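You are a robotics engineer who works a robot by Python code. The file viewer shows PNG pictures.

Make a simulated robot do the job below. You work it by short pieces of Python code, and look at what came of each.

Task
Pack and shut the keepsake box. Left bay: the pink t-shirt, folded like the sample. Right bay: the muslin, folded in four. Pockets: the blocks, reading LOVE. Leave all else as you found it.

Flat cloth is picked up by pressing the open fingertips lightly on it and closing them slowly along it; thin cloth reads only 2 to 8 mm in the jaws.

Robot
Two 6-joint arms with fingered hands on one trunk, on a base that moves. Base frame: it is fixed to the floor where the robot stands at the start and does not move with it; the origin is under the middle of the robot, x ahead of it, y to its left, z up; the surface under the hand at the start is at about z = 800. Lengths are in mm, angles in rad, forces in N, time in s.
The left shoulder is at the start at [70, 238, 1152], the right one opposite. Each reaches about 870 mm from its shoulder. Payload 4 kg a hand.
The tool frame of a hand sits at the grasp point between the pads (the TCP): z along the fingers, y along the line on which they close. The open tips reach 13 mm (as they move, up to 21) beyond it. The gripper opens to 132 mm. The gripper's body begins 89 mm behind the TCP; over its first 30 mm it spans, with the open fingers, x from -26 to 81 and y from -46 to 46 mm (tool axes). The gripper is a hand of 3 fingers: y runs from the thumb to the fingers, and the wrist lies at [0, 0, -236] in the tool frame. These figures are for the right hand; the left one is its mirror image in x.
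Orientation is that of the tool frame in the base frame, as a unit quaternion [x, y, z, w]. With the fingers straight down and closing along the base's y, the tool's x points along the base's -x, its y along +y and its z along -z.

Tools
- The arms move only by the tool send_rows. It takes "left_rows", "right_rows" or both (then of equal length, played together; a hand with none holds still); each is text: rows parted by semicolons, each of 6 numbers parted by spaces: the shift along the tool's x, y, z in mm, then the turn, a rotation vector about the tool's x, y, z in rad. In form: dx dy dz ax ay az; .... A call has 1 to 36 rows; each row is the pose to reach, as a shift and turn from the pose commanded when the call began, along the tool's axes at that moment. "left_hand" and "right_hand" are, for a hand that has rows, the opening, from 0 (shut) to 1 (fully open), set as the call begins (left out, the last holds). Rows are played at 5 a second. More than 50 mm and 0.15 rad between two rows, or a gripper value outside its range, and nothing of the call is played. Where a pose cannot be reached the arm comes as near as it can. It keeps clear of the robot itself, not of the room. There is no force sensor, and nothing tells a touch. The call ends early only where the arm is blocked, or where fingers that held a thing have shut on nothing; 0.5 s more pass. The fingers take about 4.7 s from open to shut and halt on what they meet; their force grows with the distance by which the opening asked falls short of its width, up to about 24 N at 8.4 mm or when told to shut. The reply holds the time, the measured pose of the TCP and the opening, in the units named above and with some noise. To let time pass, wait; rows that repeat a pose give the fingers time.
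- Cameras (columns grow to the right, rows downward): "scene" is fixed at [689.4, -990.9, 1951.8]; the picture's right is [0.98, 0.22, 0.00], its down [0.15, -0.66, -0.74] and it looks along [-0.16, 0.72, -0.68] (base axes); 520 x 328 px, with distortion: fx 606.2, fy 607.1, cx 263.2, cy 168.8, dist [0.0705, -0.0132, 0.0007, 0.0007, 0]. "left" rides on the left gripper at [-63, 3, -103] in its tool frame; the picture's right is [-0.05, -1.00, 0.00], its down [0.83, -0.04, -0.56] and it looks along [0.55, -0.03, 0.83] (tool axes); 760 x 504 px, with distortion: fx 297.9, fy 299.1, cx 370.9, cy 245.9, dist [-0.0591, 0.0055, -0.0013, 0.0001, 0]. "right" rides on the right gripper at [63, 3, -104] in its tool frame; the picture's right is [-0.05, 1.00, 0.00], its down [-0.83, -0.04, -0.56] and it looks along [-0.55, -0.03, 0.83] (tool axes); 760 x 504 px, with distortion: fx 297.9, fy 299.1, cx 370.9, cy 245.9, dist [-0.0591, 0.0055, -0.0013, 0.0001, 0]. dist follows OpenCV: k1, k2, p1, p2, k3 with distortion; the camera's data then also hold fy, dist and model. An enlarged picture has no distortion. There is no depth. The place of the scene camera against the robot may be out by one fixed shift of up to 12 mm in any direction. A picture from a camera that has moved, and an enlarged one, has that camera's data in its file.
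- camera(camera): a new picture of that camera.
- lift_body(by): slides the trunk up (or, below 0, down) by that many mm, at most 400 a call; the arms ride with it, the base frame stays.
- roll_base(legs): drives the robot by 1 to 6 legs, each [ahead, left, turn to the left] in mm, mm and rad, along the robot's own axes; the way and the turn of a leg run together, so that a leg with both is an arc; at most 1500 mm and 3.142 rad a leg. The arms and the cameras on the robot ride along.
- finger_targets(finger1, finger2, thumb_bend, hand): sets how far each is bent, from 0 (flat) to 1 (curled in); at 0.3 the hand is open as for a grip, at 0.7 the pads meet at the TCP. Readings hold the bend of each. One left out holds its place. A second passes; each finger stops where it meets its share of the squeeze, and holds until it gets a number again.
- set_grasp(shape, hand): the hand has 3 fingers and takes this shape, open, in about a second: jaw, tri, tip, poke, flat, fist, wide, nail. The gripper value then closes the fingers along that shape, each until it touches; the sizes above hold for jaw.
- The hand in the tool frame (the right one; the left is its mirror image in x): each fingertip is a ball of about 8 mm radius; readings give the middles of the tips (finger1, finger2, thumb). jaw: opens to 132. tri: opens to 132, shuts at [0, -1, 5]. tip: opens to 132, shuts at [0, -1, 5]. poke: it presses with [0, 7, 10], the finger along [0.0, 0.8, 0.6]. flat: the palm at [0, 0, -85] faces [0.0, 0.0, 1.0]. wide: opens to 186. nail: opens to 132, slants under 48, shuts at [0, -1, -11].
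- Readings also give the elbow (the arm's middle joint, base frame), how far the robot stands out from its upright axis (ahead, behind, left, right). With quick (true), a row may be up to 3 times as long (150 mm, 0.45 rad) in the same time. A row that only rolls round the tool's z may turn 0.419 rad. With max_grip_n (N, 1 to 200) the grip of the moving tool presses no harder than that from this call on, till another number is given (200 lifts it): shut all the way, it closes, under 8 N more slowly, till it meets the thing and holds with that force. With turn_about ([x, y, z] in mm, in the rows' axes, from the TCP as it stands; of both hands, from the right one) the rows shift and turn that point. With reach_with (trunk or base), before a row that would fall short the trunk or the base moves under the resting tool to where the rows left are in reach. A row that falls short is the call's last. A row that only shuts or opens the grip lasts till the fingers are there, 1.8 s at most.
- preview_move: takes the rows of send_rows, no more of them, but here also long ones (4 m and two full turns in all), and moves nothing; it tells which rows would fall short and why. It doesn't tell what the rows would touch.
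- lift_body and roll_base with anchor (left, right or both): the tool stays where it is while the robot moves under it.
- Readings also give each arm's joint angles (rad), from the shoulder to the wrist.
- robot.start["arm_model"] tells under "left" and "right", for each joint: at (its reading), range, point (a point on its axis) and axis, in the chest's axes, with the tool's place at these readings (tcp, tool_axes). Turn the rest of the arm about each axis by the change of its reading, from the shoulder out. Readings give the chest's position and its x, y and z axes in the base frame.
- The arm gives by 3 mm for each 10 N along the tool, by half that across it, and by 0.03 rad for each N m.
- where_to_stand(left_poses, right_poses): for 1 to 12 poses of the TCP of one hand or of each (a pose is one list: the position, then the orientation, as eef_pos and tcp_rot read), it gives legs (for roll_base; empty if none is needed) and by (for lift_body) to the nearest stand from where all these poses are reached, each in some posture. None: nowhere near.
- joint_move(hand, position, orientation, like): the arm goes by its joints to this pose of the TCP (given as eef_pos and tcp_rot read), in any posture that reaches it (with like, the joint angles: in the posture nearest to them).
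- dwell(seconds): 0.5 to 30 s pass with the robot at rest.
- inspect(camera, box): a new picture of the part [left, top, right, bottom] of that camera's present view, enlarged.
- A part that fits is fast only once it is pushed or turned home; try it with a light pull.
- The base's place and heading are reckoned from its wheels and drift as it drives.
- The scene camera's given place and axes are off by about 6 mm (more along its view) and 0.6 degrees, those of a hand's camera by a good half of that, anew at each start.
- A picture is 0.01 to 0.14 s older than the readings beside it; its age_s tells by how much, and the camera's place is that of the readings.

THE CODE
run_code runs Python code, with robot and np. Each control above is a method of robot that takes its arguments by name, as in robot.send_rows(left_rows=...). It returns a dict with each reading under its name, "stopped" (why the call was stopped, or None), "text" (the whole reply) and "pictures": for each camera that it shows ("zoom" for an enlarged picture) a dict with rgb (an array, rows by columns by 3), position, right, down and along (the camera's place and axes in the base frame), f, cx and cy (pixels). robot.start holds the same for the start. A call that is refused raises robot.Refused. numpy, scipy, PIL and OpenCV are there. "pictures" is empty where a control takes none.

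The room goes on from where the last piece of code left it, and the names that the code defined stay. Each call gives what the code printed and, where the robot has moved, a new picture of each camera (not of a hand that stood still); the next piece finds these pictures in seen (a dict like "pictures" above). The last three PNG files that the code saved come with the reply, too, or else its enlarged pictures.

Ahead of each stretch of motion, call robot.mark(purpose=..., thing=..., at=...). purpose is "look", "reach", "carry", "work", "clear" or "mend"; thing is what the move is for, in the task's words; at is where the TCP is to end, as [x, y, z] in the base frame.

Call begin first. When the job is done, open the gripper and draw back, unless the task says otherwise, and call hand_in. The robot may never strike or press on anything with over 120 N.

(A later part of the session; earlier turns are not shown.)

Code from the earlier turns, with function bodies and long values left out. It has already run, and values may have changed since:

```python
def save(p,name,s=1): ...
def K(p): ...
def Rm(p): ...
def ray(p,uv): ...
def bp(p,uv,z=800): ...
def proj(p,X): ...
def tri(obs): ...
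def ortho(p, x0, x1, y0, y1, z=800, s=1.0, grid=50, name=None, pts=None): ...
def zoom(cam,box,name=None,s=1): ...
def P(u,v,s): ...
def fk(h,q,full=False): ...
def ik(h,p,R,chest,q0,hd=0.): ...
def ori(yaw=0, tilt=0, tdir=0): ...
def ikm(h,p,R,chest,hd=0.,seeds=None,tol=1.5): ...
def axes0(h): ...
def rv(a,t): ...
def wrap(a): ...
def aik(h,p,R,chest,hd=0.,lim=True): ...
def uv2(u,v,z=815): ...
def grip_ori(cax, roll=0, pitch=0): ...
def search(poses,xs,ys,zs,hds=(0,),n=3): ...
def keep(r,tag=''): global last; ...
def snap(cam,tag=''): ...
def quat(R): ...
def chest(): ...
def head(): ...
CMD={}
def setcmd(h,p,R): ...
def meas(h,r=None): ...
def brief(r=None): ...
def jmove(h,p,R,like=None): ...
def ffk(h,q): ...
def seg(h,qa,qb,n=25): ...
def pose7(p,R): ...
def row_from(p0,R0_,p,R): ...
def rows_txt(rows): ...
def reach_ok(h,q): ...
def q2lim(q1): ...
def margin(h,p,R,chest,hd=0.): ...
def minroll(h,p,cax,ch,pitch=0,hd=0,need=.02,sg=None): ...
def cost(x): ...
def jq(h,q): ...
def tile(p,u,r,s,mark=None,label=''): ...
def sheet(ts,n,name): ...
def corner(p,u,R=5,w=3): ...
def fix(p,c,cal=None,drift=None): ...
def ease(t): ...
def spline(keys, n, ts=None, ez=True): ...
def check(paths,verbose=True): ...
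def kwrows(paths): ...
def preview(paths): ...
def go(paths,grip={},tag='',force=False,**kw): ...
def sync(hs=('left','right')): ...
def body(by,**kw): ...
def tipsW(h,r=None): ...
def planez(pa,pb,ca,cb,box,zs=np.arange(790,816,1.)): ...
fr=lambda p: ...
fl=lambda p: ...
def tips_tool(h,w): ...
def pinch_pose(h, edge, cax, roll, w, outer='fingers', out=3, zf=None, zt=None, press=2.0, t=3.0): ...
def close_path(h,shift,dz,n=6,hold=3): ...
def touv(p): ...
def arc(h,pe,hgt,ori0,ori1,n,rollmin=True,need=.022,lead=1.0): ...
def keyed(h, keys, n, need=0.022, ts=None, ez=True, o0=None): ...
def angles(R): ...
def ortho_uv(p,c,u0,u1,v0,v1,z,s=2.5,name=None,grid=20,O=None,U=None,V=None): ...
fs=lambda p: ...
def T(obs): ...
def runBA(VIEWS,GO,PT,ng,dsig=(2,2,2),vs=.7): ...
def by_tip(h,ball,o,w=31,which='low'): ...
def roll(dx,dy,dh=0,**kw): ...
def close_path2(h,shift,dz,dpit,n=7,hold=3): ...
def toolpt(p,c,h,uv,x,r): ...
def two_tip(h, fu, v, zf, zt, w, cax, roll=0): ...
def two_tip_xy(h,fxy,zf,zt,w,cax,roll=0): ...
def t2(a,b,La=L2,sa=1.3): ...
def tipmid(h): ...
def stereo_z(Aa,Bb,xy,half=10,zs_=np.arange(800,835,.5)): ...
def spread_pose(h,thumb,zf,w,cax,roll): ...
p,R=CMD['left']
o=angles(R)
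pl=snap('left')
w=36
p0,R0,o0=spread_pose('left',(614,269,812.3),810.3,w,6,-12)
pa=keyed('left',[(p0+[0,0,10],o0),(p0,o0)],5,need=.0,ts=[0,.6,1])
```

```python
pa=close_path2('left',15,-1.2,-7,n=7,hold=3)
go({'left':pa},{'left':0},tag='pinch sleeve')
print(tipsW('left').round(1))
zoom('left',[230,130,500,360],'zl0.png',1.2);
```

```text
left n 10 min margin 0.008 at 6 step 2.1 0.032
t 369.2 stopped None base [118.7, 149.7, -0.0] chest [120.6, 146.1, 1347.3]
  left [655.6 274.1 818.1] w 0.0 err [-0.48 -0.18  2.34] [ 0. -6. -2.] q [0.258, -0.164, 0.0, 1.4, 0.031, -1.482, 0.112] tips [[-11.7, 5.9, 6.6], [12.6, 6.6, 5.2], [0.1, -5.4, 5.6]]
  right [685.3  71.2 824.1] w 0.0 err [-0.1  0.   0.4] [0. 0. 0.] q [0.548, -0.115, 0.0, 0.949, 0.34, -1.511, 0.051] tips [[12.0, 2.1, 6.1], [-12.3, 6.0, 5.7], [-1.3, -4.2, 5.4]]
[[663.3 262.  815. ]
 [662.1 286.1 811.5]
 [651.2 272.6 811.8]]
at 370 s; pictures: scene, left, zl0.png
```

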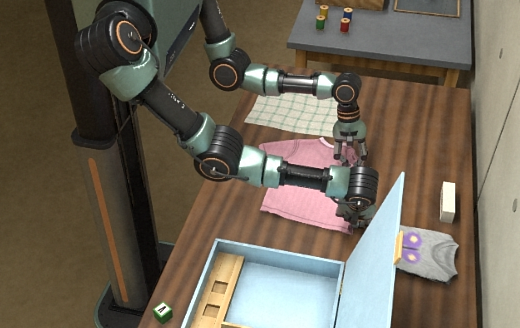

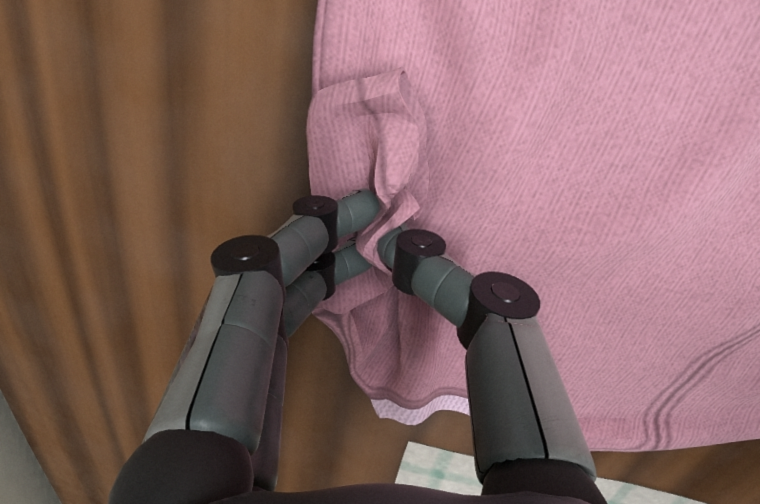

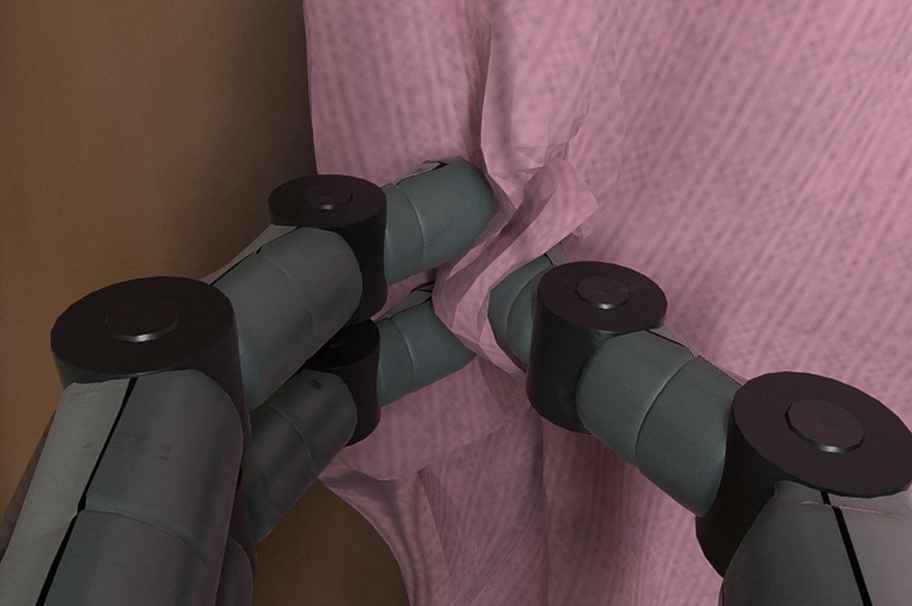

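```python
p,R=CMD['left']; o=angles(R)
go({'left':keyed('left',[(p+[6,0,25],(o[0],o[1]-1,o[2])),(p+[22,0,52],(o[0],o[1]-1,o[2]))],5,need=.003)},tag='lift sleeve')
zoom('left',[200,60,600,460],'zl1.png',1.3);
zoom('scene',[290,110,390,190],'zs.png',1.7);
```

```text
left n 5 min margin 0.012 at 0 step 14.8 0.009
t 376.6 stopped None base [118.7, 149.7, -0.0] chest [121.4, 146.3, 1347.3]
  left [677.7 274.1 868. ] w 0.0 err [-0.38 -0.18  0.24] [ 2. -0.  2.] q [0.342, -0.161, 0.0, 1.442, 0.049, -1.609, 0.133] tips [[-11.7, 5.9, 6.6], [12.0, 6.1, 5.0], [0.1, -5.4, 5.6]]
  right [685.5  71.3 824. ] w 0.0 err [0.1 0.1 0.3] [0. 0. 0.] q [0.546, -0.115, 0.0, 0.953, 0.34, -1.511, 0.051] tips [[12.0, 2.1, 6.1], [-12.3, 6.0, 5.7], [-1.3, -4.2, 5.4]]
at 378 s; pictures: scene, left, zl1.png, zs.png
```

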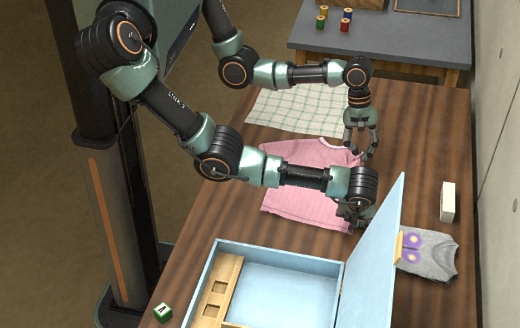

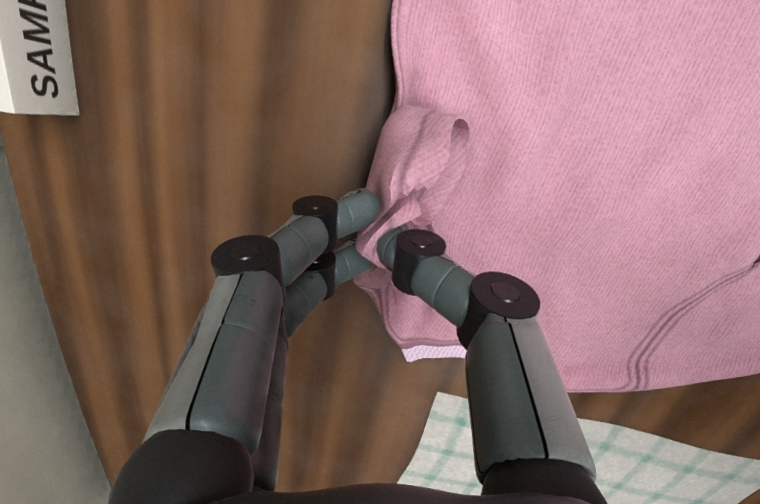

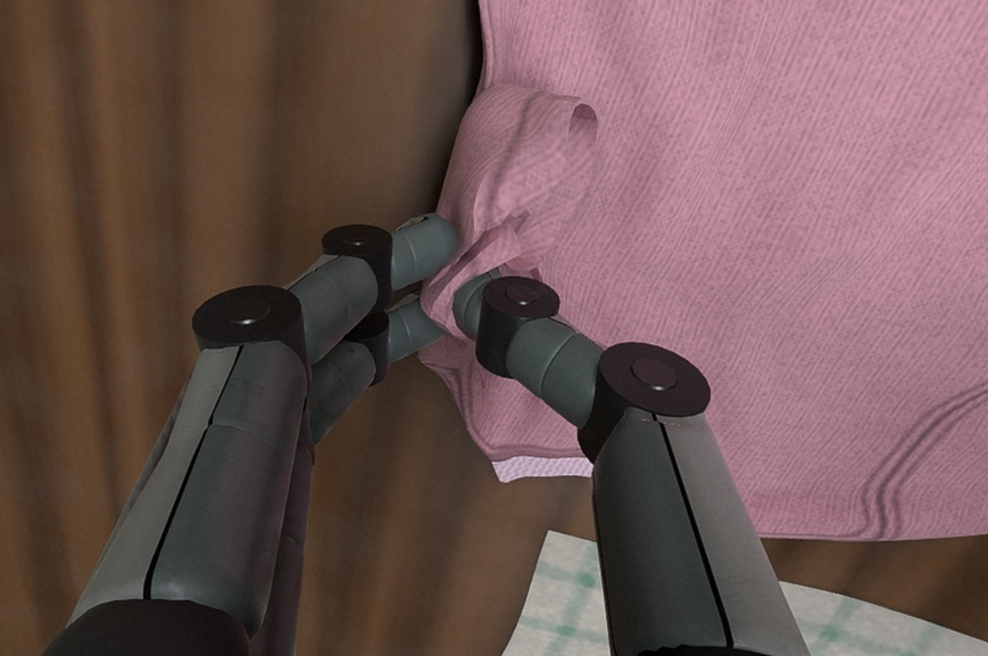

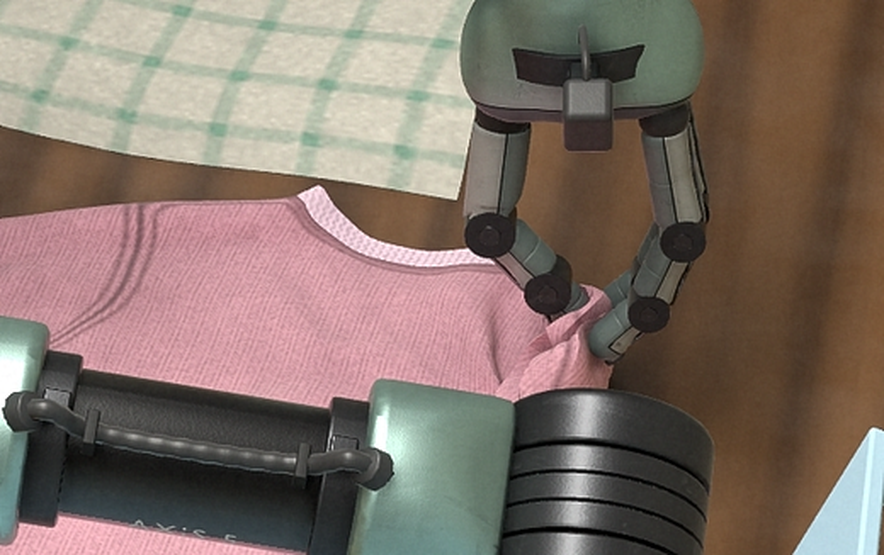

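```python
go({'left':keyed('left',[((712,275,862),(4,-12,-9)),((745,276,836),(3,-11,-9))],6,need=.003)},tag='sleeve out')
pl=snap('left'); pr=snap('right'); zs=zoom('scene',[225,90,405,240])
a=ortho(fix(zs,'scene'),320,800,0,440,z=804,s=1.7,grid=50,name='o1.png')
b=ortho(fix(pl,'left'),480,800,140,440,z=805,s=2.4,grid=20,name='o2.png')
```

```text
left n 6 min margin 0.039 at 0 step 16.2 0.016
t 385.2 stopped None base [118.7, 149.7, -0.0] chest [121.8, 146.3, 1347.3]
  left [744.1 276.  836.1] w 0.0 err [-0.9  0.   0.1] [-3. -3.  3.] q [0.585, -0.127, 0.0, 0.977, 0.07, -1.382, 0.091] tips [[-11.7, 5.9, 6.6], [12.0, 6.1, 5.0], [0.1, -5.4, 5.6]]
  right [685.4  71.4 823.9] w 0.0 err [0.  0.2 0.2] [0. 0. 0.] q [0.545, -0.117, 0.0, 0.955, 0.34, -1.513, 0.051] tips [[12.0, 2.1, 6.1], [-12.3, 6.0, 5.7], [-1.3, -4.2, 5.4]]
at 387 s; pictures: scene, left, o1.png, o2.png
```

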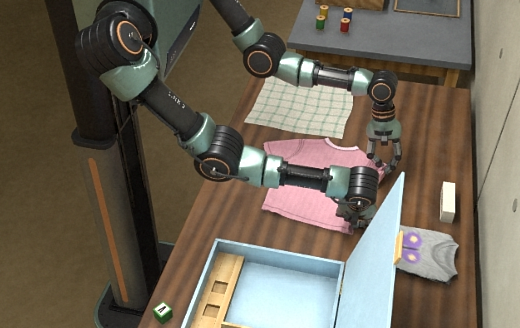

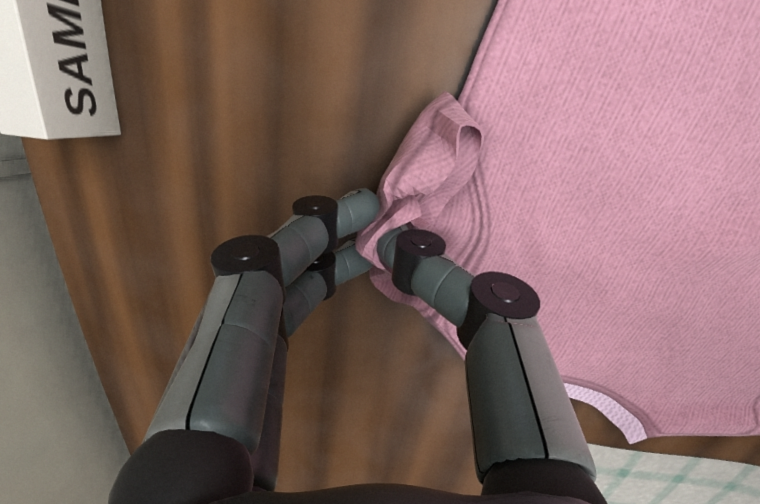

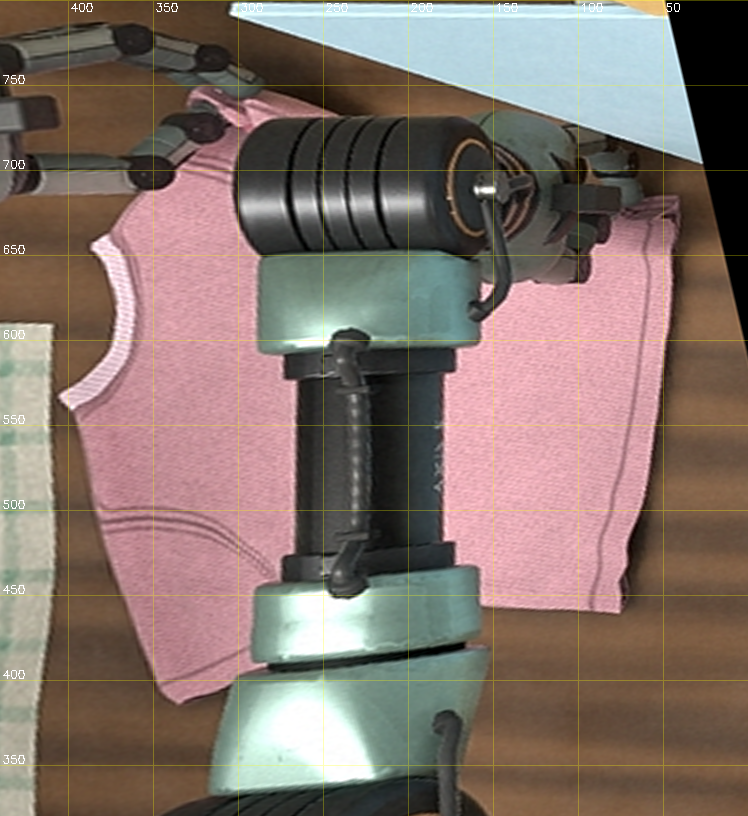

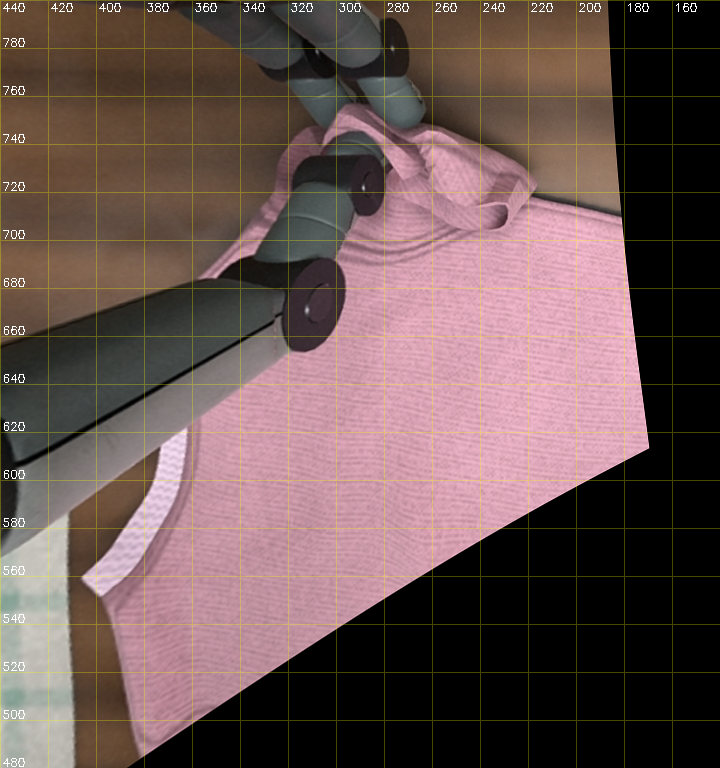

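```python
SO=np.array([573,57,0.]); SU=np.array([.106,.9944,0]); SV=np.array([.9944,-.106,0])
print(uv2(236,147,830), touv(CMD['left'][0]), touv(CMD['right'][0]))
robot.mark(purpose='work',thing='pink t-shirt',at=uv2(236,10,835).tolist())
kl=[(uv2(237,112,878),(3,-12,-12)),(uv2(238,62,892),(3,-12,-20)),(uv2(238,24,866),(3,-12,-28)),(uv2(238,10,838),(3,-12,-32))]
kr=[(uv2(28,96,848),(-2,26,-4)),(uv2(28,68,860),(-4,28,-14)),(uv2(28,46,848),(-5,29,-24)),(uv2(28,36,832),(-6,29,-30))]
ts=[0,.27,.55,.8,1]
pl_=keyed('left',kl,14,need=.005,ts=ts); pr_=keyed('right',kr,14,need=.005,ts=ts)
go({'left':pl_,'right':pr_},tag='far fold')
pl=snap('left'); pr=snap('right'); zs=zoom('scene',[255,110,385,240],'zs.png',1.7)
ortho_uv(pl,'left',120,380,-130,130,810,s=2.8,name='o2.png'); ortho_uv(pr,'right',-30,200,-130,130,810,s=2.8,name='o3.png');
```

```text
[744.19 276.1  830.  ] [236.01 147.82] [ 26.03 110.27]
left extra roll [0. 0. 0. 0. 1. 1. 2. 2. 3. 3. 3. 3. 3. 2.]
right extra roll [0. 0. 0. 1. 1. 2. 2. 3. 4. 5. 6. 6. 6. 6.]
left n 14 min margin 0.005 at 13 step 18.2 0.056
right n 14 min margin 0.008 at 13 step 11.1 0.071
t 391.6 stopped None base [118.7, 149.7, -0.0] chest [119.6, 146.3, 1347.3]
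  left [606.7 292.8 838.8] w 0.0 err [-1.47  0.19  0.8 ] [-1. -1.  0.] q [-0.168, -0.155, 0.0, 1.845, 0.115, -1.126, -0.112] tips [[-11.7, 5.9, 6.6], [12.0, 6.1, 5.0], [0.1, -5.4, 5.6]]
  right [611.2  80.8 832.1] w 0.0 err [-0.57 -0.23  0.1 ] [-0. -0.  2.] q [-0.108, -0.148, 0.0, 1.682, 0.497, -1.094, -0.241] tips [[12.9, -2.4, 3.5], [-12.3, 6.0, 5.7], [-0.2, -0.7, 2.9]]
at 393 s; pictures: scene, right, left, zs.png, o2.png, o3.png
```

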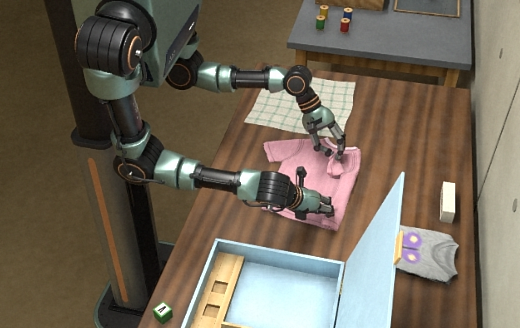

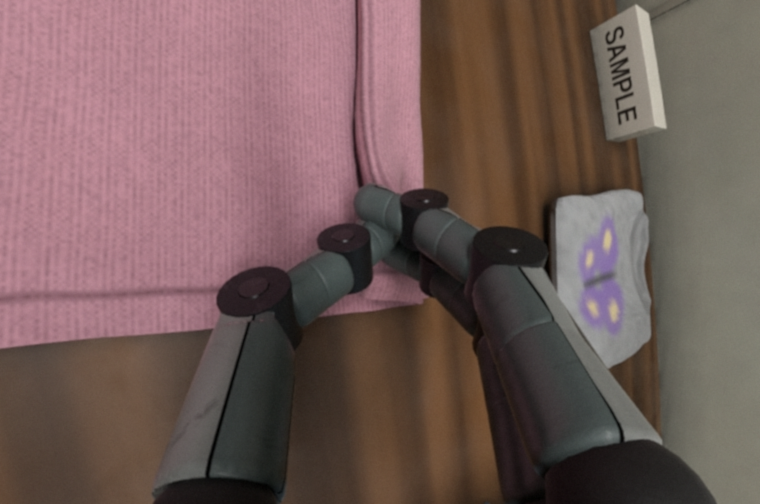

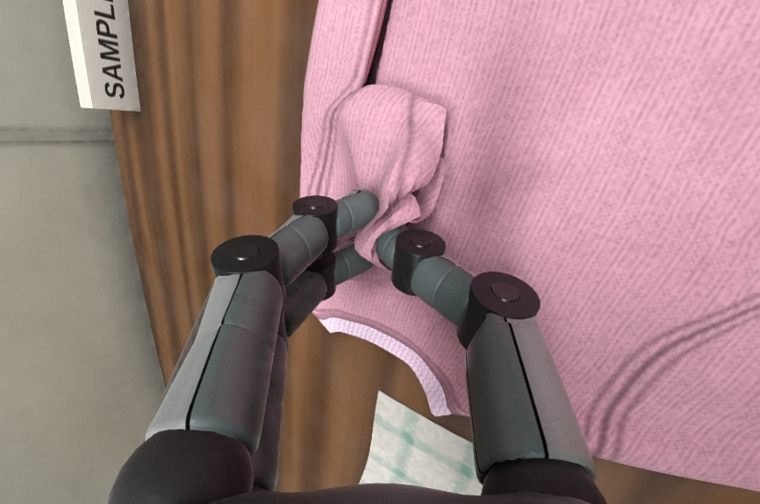

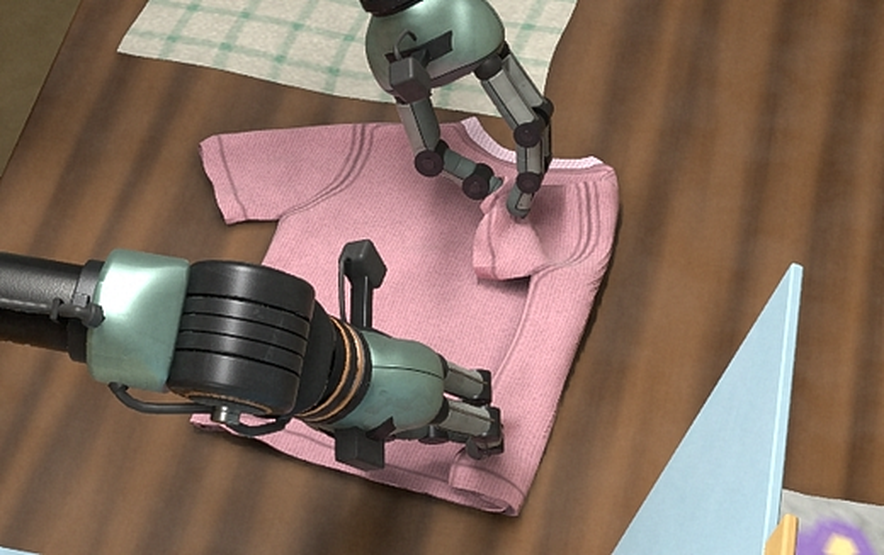

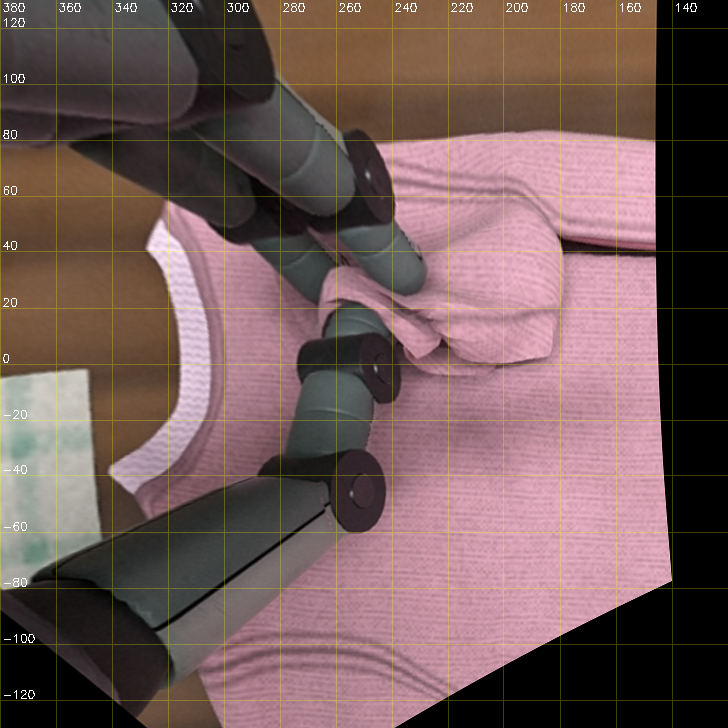

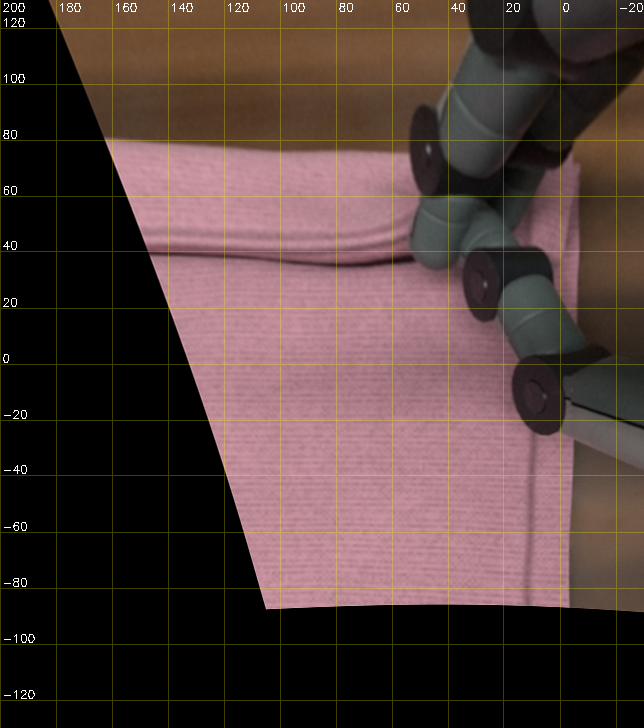

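```python
zs=zoom('scene',[305,195,355,235],'zs.png',1.7)
zs2=zoom('scene',[315,135,375,185],'zs2.png',1.7)
zr=zoom('right',[300,150,480,330],'zr.png',1.3)
```

```text
at 393 s; pictures: zs.png, zs2.png, zr.png
```

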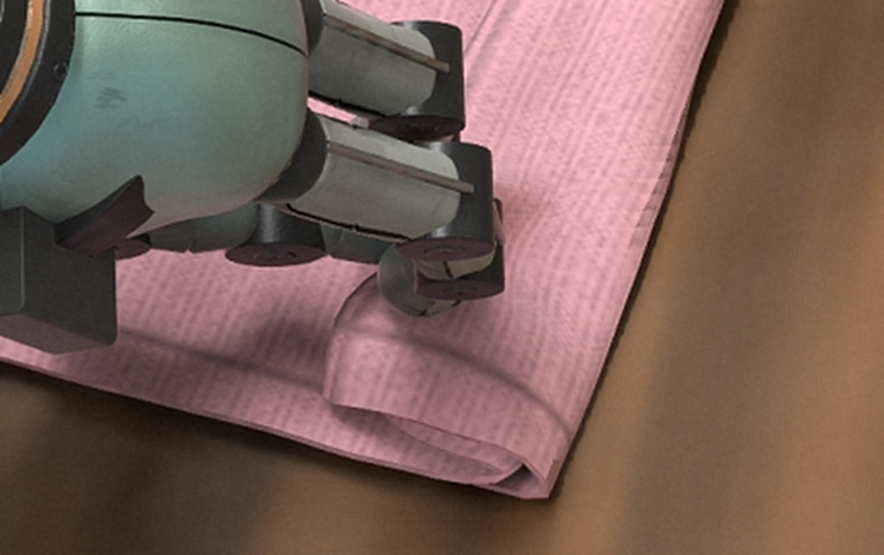

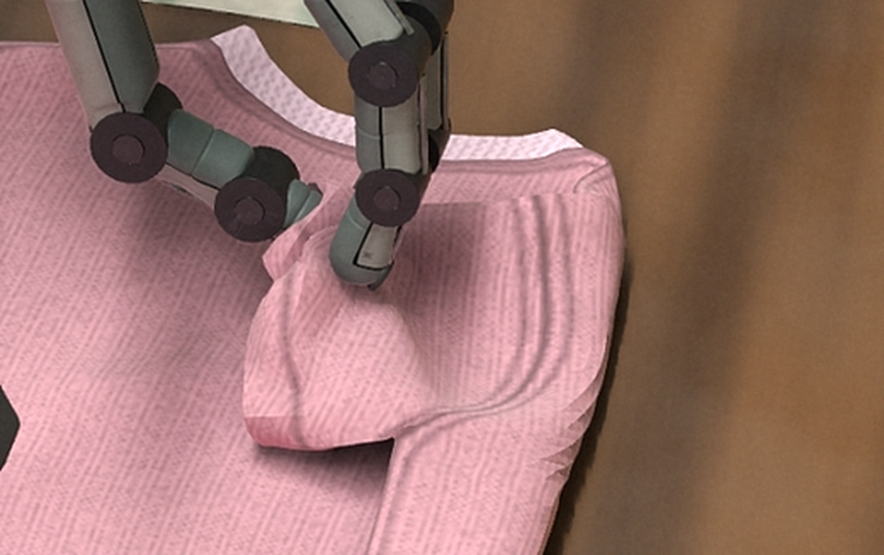

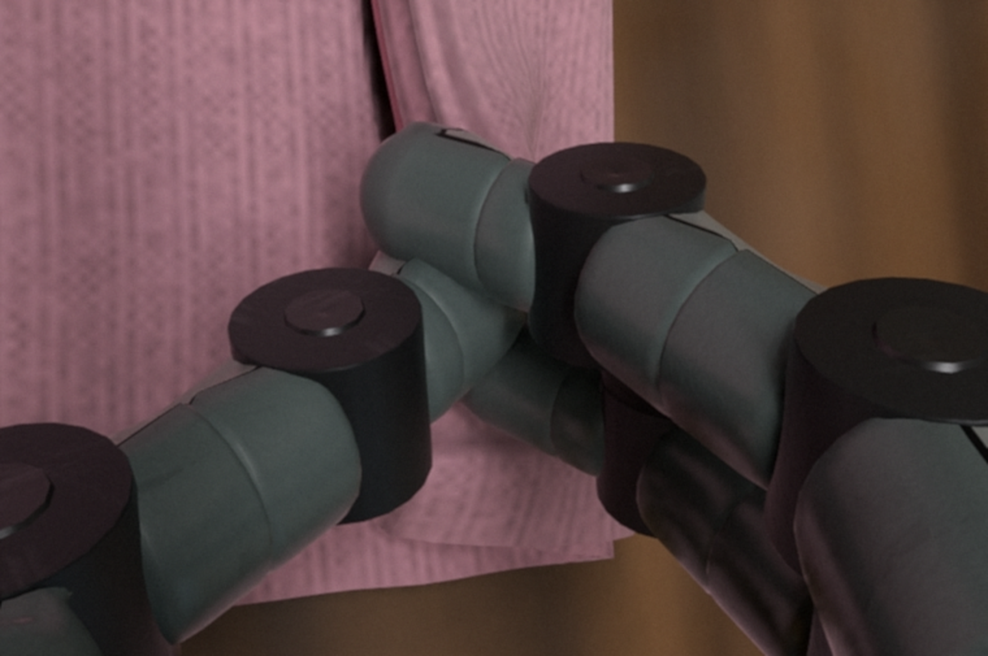

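```python
S_=fix(zs,'scene');S2=fix(zs2,'scene');R_=fix(zr,'right')
print('hem nose',T([(S_,P(552,497,1.7)),(R_,P(612,558,1.3))]))
print('flap corner',T([(S_,P(332,403,1.7)),(R_,P(375,528,1.3))]))
for nm,Pp,uv in [('hem nose',S_,(552,494)),('hem nose 2',S_,(600,378)),('n3',S_,(675,165)),('n4',S_,(722,5)),('sh',S2,(612,168)),('sh2',S2,(624,230)),('arm',S2,(605,370)),('arm2',S2,(555,520)),('collar far',S2,(557,130)),('collar near',S2,(248,27))]:
    print(nm,[touv(bp(Pp,P(*uv,1.7),z)).round() for z in (805,815)])
zq=zoom('scene',[255,110,385,240]); Q_=fix(zq,'scene')
for nm,uv in [('near hem',(192,420)),('near armpit',(283,213)),('near cuff top',(203,138)),('near cuff low',(228,222)),('near shoulder',(375,124))]:
    print(nm,touv(bp(Q_,P(*uv,1.7),804)).round())
```

```text
hem nose (array([ -8. ,  75.2, 806.2]), array([0.6, 0.6]))
flap corner (array([  0.3,  33.2, 808.8]), array([1.3, 1.3]))
hem nose [array([-6., 75.]), array([-15.,  77.])]
hem nose 2 [array([25., 77.]), array([16., 78.])]
n3 [array([83., 77.]), array([73., 79.])]
n4 [array([128.,  76.]), array([118.,  77.])]
sh [array([320.,  62.]), array([308.,  63.])]
sh2 [array([296.,  70.]), array([285.,  71.])]
arm [array([242.,  77.]), array([231.,  78.])]
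arm2 [array([184.,  77.]), array([173.,  78.])]
collar far [array([330.,  45.]), array([318.,  47.])]
collar near [array([344., -43.]), array([332., -40.])]
near hem [   5. -134.]
near armpit [ 206. -139.]
near cuff top [ 262. -215.]
near cuff low [ 185. -171.]
near shoulder [ 316. -107.]
at 393 s; pictures: 563_zoom.png
```

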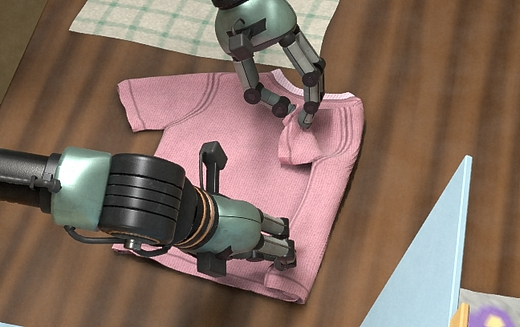

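```python
ol=angles(CMD['left'][1]); orr=angles(CMD['right'][1])
pl_=keyed('left',[(uv2(238,1,827),(ol[0],ol[1]-1,ol[2]))],3,need=.003); pr_=keyed('right',[(uv2(28,25,824),(orr[0],orr[1]+1,orr[2]+3))],3,need=.003)
go({'left':pl_,'right':pr_},tag='far fold end')
robot.mark(purpose='clear',thing='pink t-shirt',at=uv2(238,-25,885).tolist())
out={}
for h,(u,v) in {'left':(238,1),'right':(28,25)}.items():
    p,R=CMD[h]; o=angles(R); sg=1 if h=='right' else -1
    a=[(p+np.array([0,0,1.2*i])-SV*1.2*i,R) for i in range(1,5)]
    kc=CMD[h]; CMD[h]=a[-1]
    a+=keyed(h,[(uv2(u-sg*3,v-13,850),(o[0],o[1],o[2]+4)),(uv2(u-sg*(30 if h=='right' else 18),v-22,895),(-6,o[1]-sg*(7 if h=='right' else 0),-10))],6,need=.003); CMD[h]=kc
    out[h]=a
go(out,{'left':28,'right':28},tag='far fold release')
pl=snap('left'); pr=snap('right'); zs=zoom('scene',[255,110,385,240],'zs.png',1.7)
ortho_uv(pl,'left',120,380,-130,130,810,s=2.8,name='o2.png'); ortho_uv(pr,'right',-30,200,-150,110,808,s=2.8,name='o3.png');
```

```text
left n 3 min margin 0.012 at 0 step 6.2 0.008
right n 3 min margin 0.012 at 0 step 5.9 0.024
t 394.4 stopped None base [118.7, 149.7, -0.0] chest [119.6, 146.3, 1347.3]
  left [598.5 293.3 827.2] w 0.0 err [-0.72 -0.26  0.2 ] [ 5. -2. -0.] q [-0.192, -0.141, 0.0, 1.831, 0.145, -1.089, -0.126] tips [[-11.7, 5.9, 6.6], [12.0, 6.1, 5.0], [0.1, -5.4, 5.6]]
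  right [600.7  82.2 824.1] w 0.0 err [-0.13  0.01  0.1 ] [-2. -2. -3.] q [-0.112, -0.14, 0.0, 1.672, 0.515, -1.122, -0.218] tips [[12.9, -2.4, 3.5], [-12.3, 6.0, 5.7], [-0.2, -0.7, 2.9]]
left n 10 min margin 0.024 at 3 step 15.1 0.1
right n 10 min margin 0.013 at 4 step 16.1 0.076
t 396.9 stopped None base [118.7, 149.7, -0.0] chest [119.9, 146.2, 1347.3]
  left [578.4 313.6 895.9] w 28.1 err [-0.85 -0.19  0.9 ] [ 1. -1. -1.] q [0.072, -0.026, 0.0, 1.887, 0.258, -1.803, -0.052] tips [[-12.4, 21.9, 5.4], [12.4, 21.6, 5.8], [-0.4, -22.5, 4.1]]
  right [574.8  54.1 896.1] w 27.7 err [-0.97 -0.59  1.1 ] [ 0.  3. -4.] q [-0.003, -0.138, 0.0, 1.897, 0.351, -1.669, 0.126] tips [[12.2, 22.2, 4.7], [-12.1, 22.5, 4.4], [0.4, -23.5, 4.3]]
at 397 s; pictures: scene, right, left, zs.png, o2.png, o3.png
```

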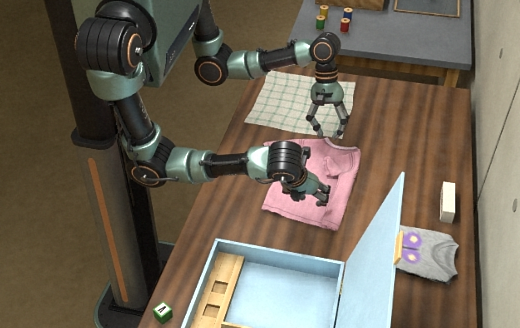

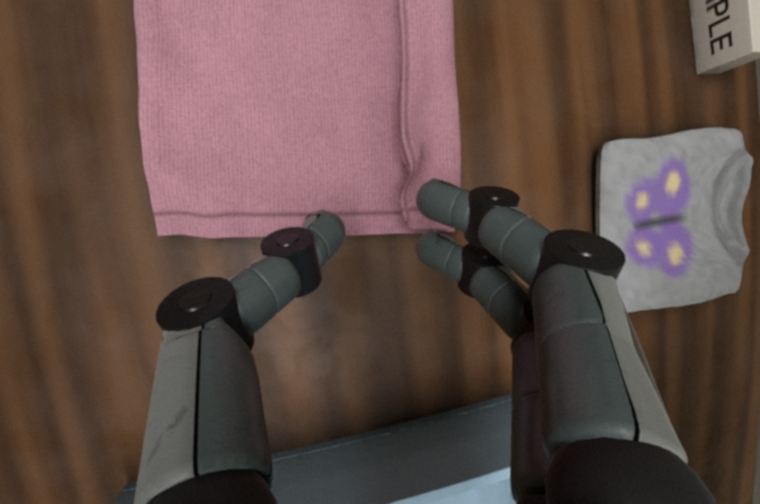

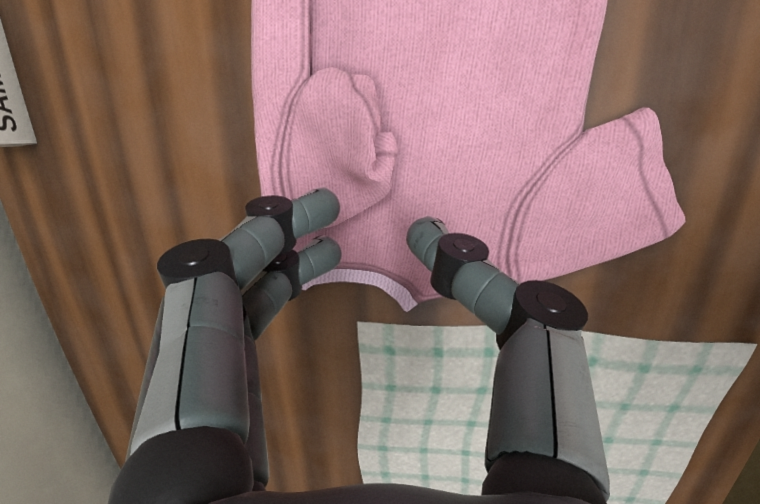

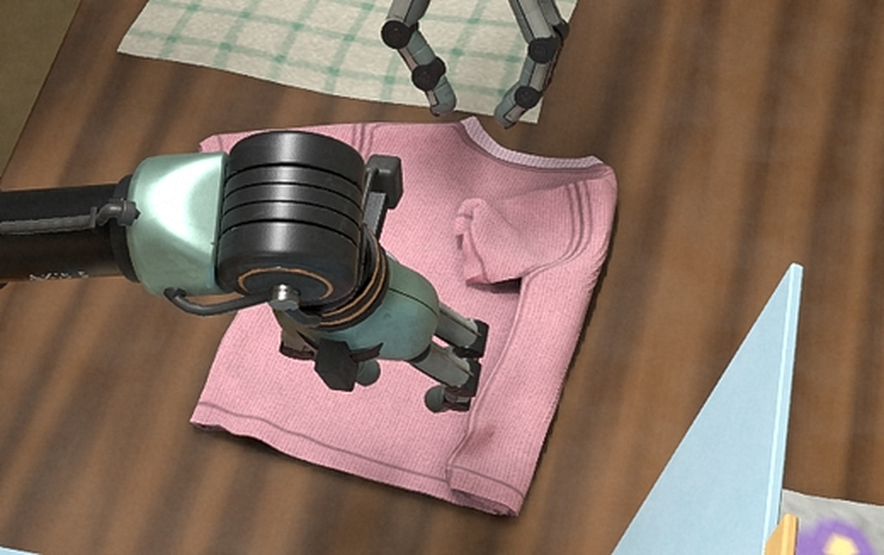

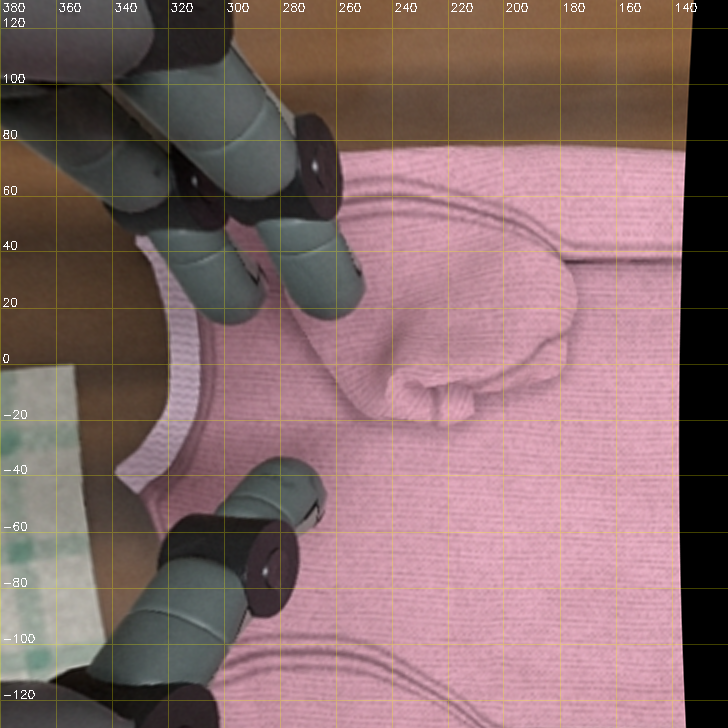

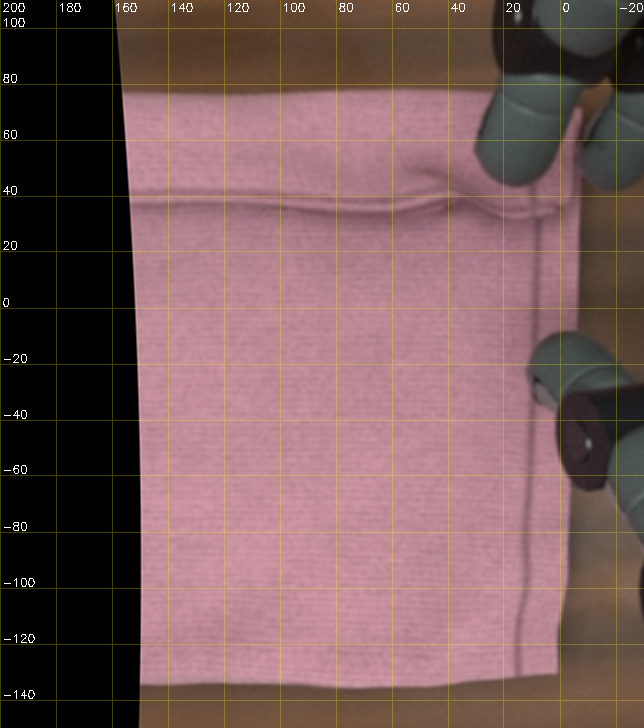

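```python
zl=zoom('left',[300,50,440,230],'zl.png',1.3)
zs2=zoom('scene',[315,150,350,185],'zs2.png',1.7)
ortho_uv(pl,'left',140,360,-250,-60,804,s=3,name='o2.png');
```

```text
at 397 s; pictures: zl.png, zs2.png, o2.png
```

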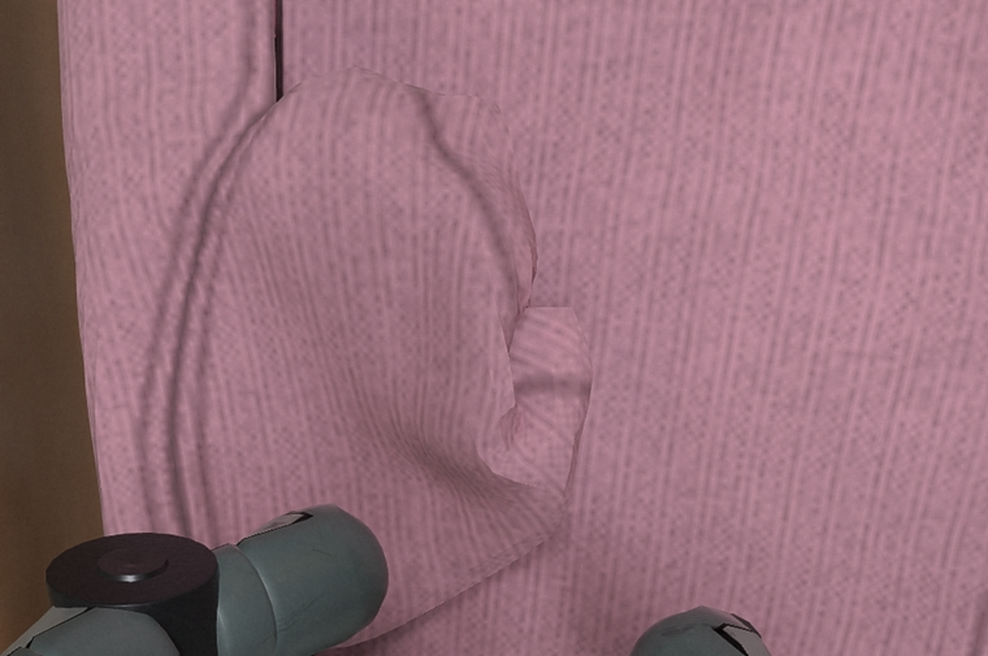

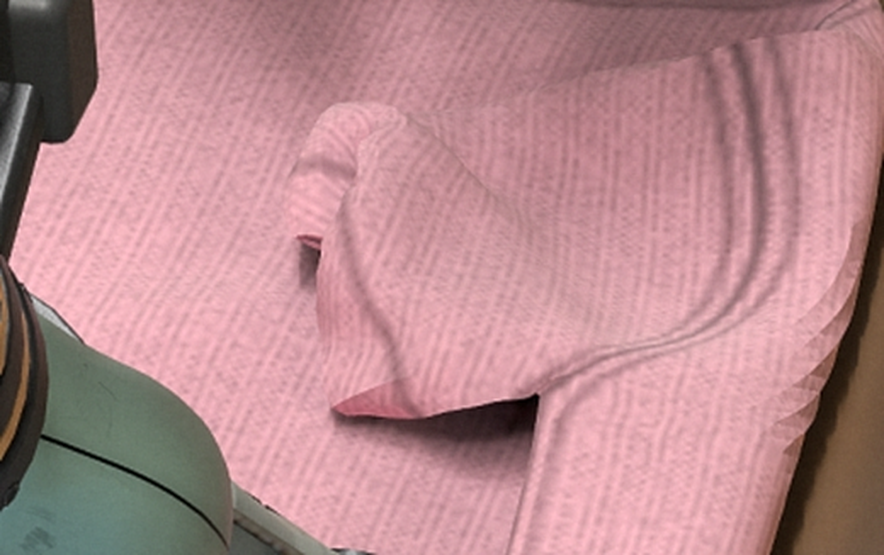

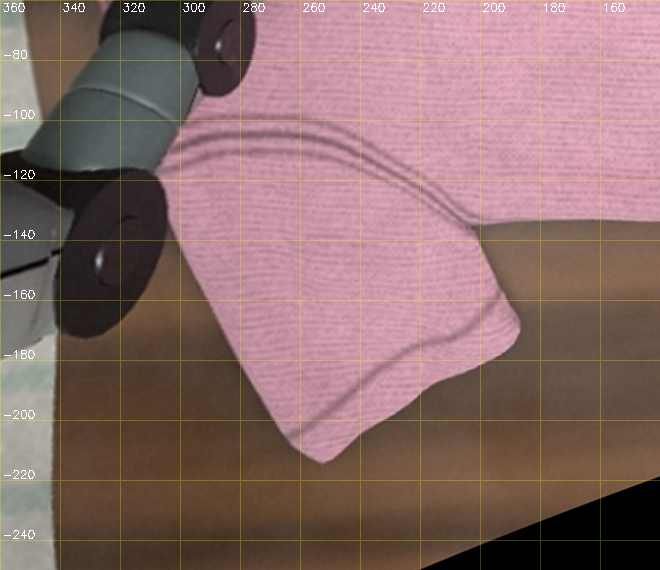

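```python
def mr(h,p,cax,pit,ch,need=.004):
    sg=1 if h=='right' else -1
    for k in range(0,45):
        if margin(h,np.array(p,float),grip_ori(cax,sg*k,pit),np.array(ch,float),0)[0]>=need: return k
    return None
for ch in [(122,205,1347),(122,205,1420),(122,205,1485),(60,205,1485),(60,205,1420),(60,205,1347),(20,205,1347)]:
    print(ch,'pinch',mr('right',uv2(28,-117,815),-6,-3,ch),mr('left',uv2(248,-188,815),-6,-3,ch),
      'top',mr('right',uv2(28,-70,862),-6,10,ch),mr('left',uv2(248,-66,905),-6,10,ch),
      'end',[(pit,mr('right',uv2(28,-40,825),-6,pit,ch),mr('left',uv2(248,25,830),-6,pit,ch)) for pit in (10,20,30,38)])
```

```text
(122, 205, 1347) pinch 25 22 top 20 36 end [(10, 16, 12), (20, 13, 2), (30, 17, None), (38, 22, None)]
(122, 205, 1420) pinch 22 19 top 17 21 end [(10, 13, 6), (20, 9, None), (30, 0, None), (38, 15, None)]
(122, 205, 1485) pinch 18 16 top 14 18 end [(10, 10, None), (20, 0, None), (30, None, None), (38, None, None)]
(60, 205, 1485) pinch 16 14 top 10 11 end [(10, 0, None), (20, None, None), (30, None, None), (38, None, None)]
(60, 205, 1420) pinch 19 17 top 14 15 end [(10, 6, None), (20, 0, None), (30, None, None), (38, None, None)]
(60, 205, 1347) pinch 22 20 top 17 28 end [(10, 11, 0), (20, 2, None), (30, 0, None), (38, 25, None)]
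(20, 205, 1347) pinch 21 19 top 12 11 end [(10, 3, None), (20, 0, None), (30, None, None), (38, None, None)]
at 397 s; pictures: none, as the robot has not moved
```

```python
robot.mark(purpose='work',thing='pink t-shirt',at=uv2(228,-75,850).tolist())
o=(-6,-15,8)
ks=[by_tip('left',uv2(u,v,z),o,28,'low') for u,v,z in [(240,8,845),(236,2,823),(233,-16,817),(231,-44,816.5),(233,-58,842)]]
pa=keyed('left',ks,14,need=.003,ts=[0,.3,.45,.62,.85,1])
go({'left':pa},tag='brush far cuff')
zs2=zoom('scene',[305,140,360,190],'zs2.png',1.7)
```

```text
left n 14 min margin 0.028 at 13 step 16.0 0.084
t 400.1 stopped None base [118.7, 149.7, -0.0] chest [120.0, 146.3, 1347.3]
  left [517.  286.5 853.4] w 28.1 err [-1.17 -0.26  0.55] [-5. -2. -2.] q [0.072, -0.136, 0.0, 1.745, 0.127, -1.972, -0.031] tips [[-12.4, 23.3, 5.1], [12.4, 21.6, 5.8], [-0.4, -22.5, 4.1]]
  right [575.3  54.3 895.9] w 27.7 err [-0.47 -0.39  0.9 ] [ 0.  3. -1.] q [-0.003, -0.138, 0.0, 1.895, 0.351, -1.667, 0.124] tips [[12.2, 22.2, 4.7], [-12.1, 22.5, 4.4], [0.4, -23.5, 4.3]]
at 400 s; pictures: scene, left, zs2.png
```

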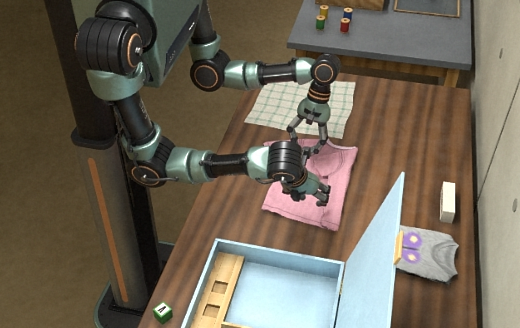

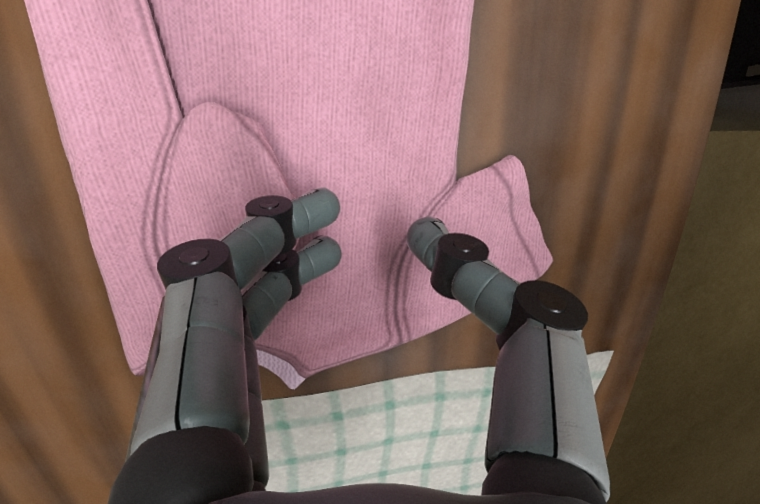

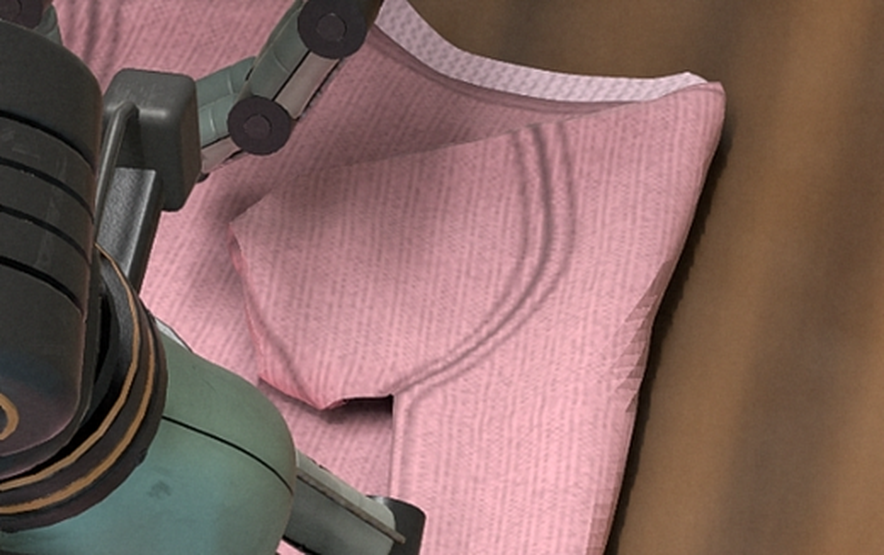

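```python
robot.mark(purpose='reach',thing='pink t-shirt',at=uv2(28,-117,816).tolist())
body(140); roll(-15,62)
w=26
pH,RH,pitH=pinch_pose('right',uv2(28,-133)[:2],-6,17.5,w,outer='thumb',out=4,press=2.8)
pC,RC,pitC=pinch_pose('left',uv2(246,-208)[:2],-6,-15,30,outer='thumb',out=4,press=2.8)
print(pH,pitH,margin('right',pH,RH,chest(),head())[0],pC,pitC,margin('left',pC,RC,chest(),head())[0])
oH=(-6,17.5,pitH); oC=(-6,-15,pitC)
pr_=keyed('right',[((500,100,950),(-6,20,-8)),(pH+[0,-8,45],oH)],10,need=.003)
pl_=keyed('left',[((460,338,935),(-6,-16,-2)),(pC+[0,8,45],oC)],10,need=.003)
go({'right':pr_,'left':pl_},{'right':w,'left':30},tag='over near side')
pl=snap('left'); pr=snap('right'); zs=zoom('scene',[255,110,385,240],'zs.png',1.7)
ortho_uv(pl,'left',140,360,-250,-40,804,s=3,name='o2.png'); ortho_uv(pr,'right',-30,160,-180,100,804,s=2.6,name='o3.png');
```

```text
t 402.4 stopped None base [118.7, 149.7, -0.0] chest [120.5, 146.2, 1487.4]
  left [517.3 286.7 992.3] w 28.1 err [0. 0. 0.] [0. 0. 0.] q [0.072, -0.134, 0.0, 1.74, 0.129, -1.97, -0.031] tips [[-12.4, 23.3, 5.1], [12.4, 21.6, 5.8], [-0.4, -22.5, 4.1]]
  right [ 575.8   54.4 1034.9] w 27.7 err [0. 0. 0.] [0. 0. 0.] q [-0.003, -0.138, 0.0, 1.892, 0.351, -1.665, 0.124] tips [[12.2, 22.2, 4.7], [-12.1, 22.5, 4.4], [0.4, -23.5, 4.3]]
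t 404.0 stopped None base [105.4, 206.8, 0.002] chest [103.6, 212.4, 1487.4]
  left [500.8 352.  992.7] w 28.1 err [0. 0. 0.] [0. 0. 0.] q [0.073, -0.138, 0.0, 1.742, 0.12, -1.972, -0.033] tips [[-12.4, 23.3, 5.1], [12.4, 21.6, 5.8], [-0.4, -22.5, 4.1]]
  right [ 559.3  119.7 1036.1] w 27.7 err [0. 0. 0.] [0. 0. 0.] q [-0.003, -0.14, 0.0, 1.894, 0.351, -1.667, 0.124] tips [[12.2, 22.2, 4.7], [-12.1, 22.5, 4.4], [0.4, -23.5, 4.3]]
[461.02  95.88 814.13] -9.59999999999971 0.02 [411.93 322.67 813.95] -8.19999999999969 -0.018
right extra roll [0. 1. 2. 2. 2. 2. 2. 1. 0. 0.]
left extra roll [0. 1. 1. 2. 2. 2. 3. 3. 3. 3.]
right n 10 min margin 0.008 at 4 step 27.3 0.028
left n 10 min margin 0.012 at 5 step 21.8 0.044
t 406.5 stopped None base [105.5, 206.3, 0.002] chest [103.3, 208.3, 1487.4]
  left [412.1 327.4 859.2] w 29.2 err [ 0.17 -3.27  0.25] [ 1.  4. -3.] q [-0.365, -0.143, 0.0, 1.716, 0.208, -1.269, -0.243] tips [[-12.4, 23.3, 5.1], [12.0, 23.0, 5.0], [0.4, -23.8, 3.3]]
  right [461.4  85.5 858.6] w 25.7 err [ 0.38 -2.38 -0.53] [0. 3. 2.] q [-0.281, -0.147, 0.0, 1.648, 0.168, -1.189, -0.021] tips [[12.9, 21.3, 5.0], [-12.2, 20.7, 5.3], [0.2, -21.2, 4.3]]
at 406 s; pictures: scene, right, left, zs.png, o2.png, o3.png
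```

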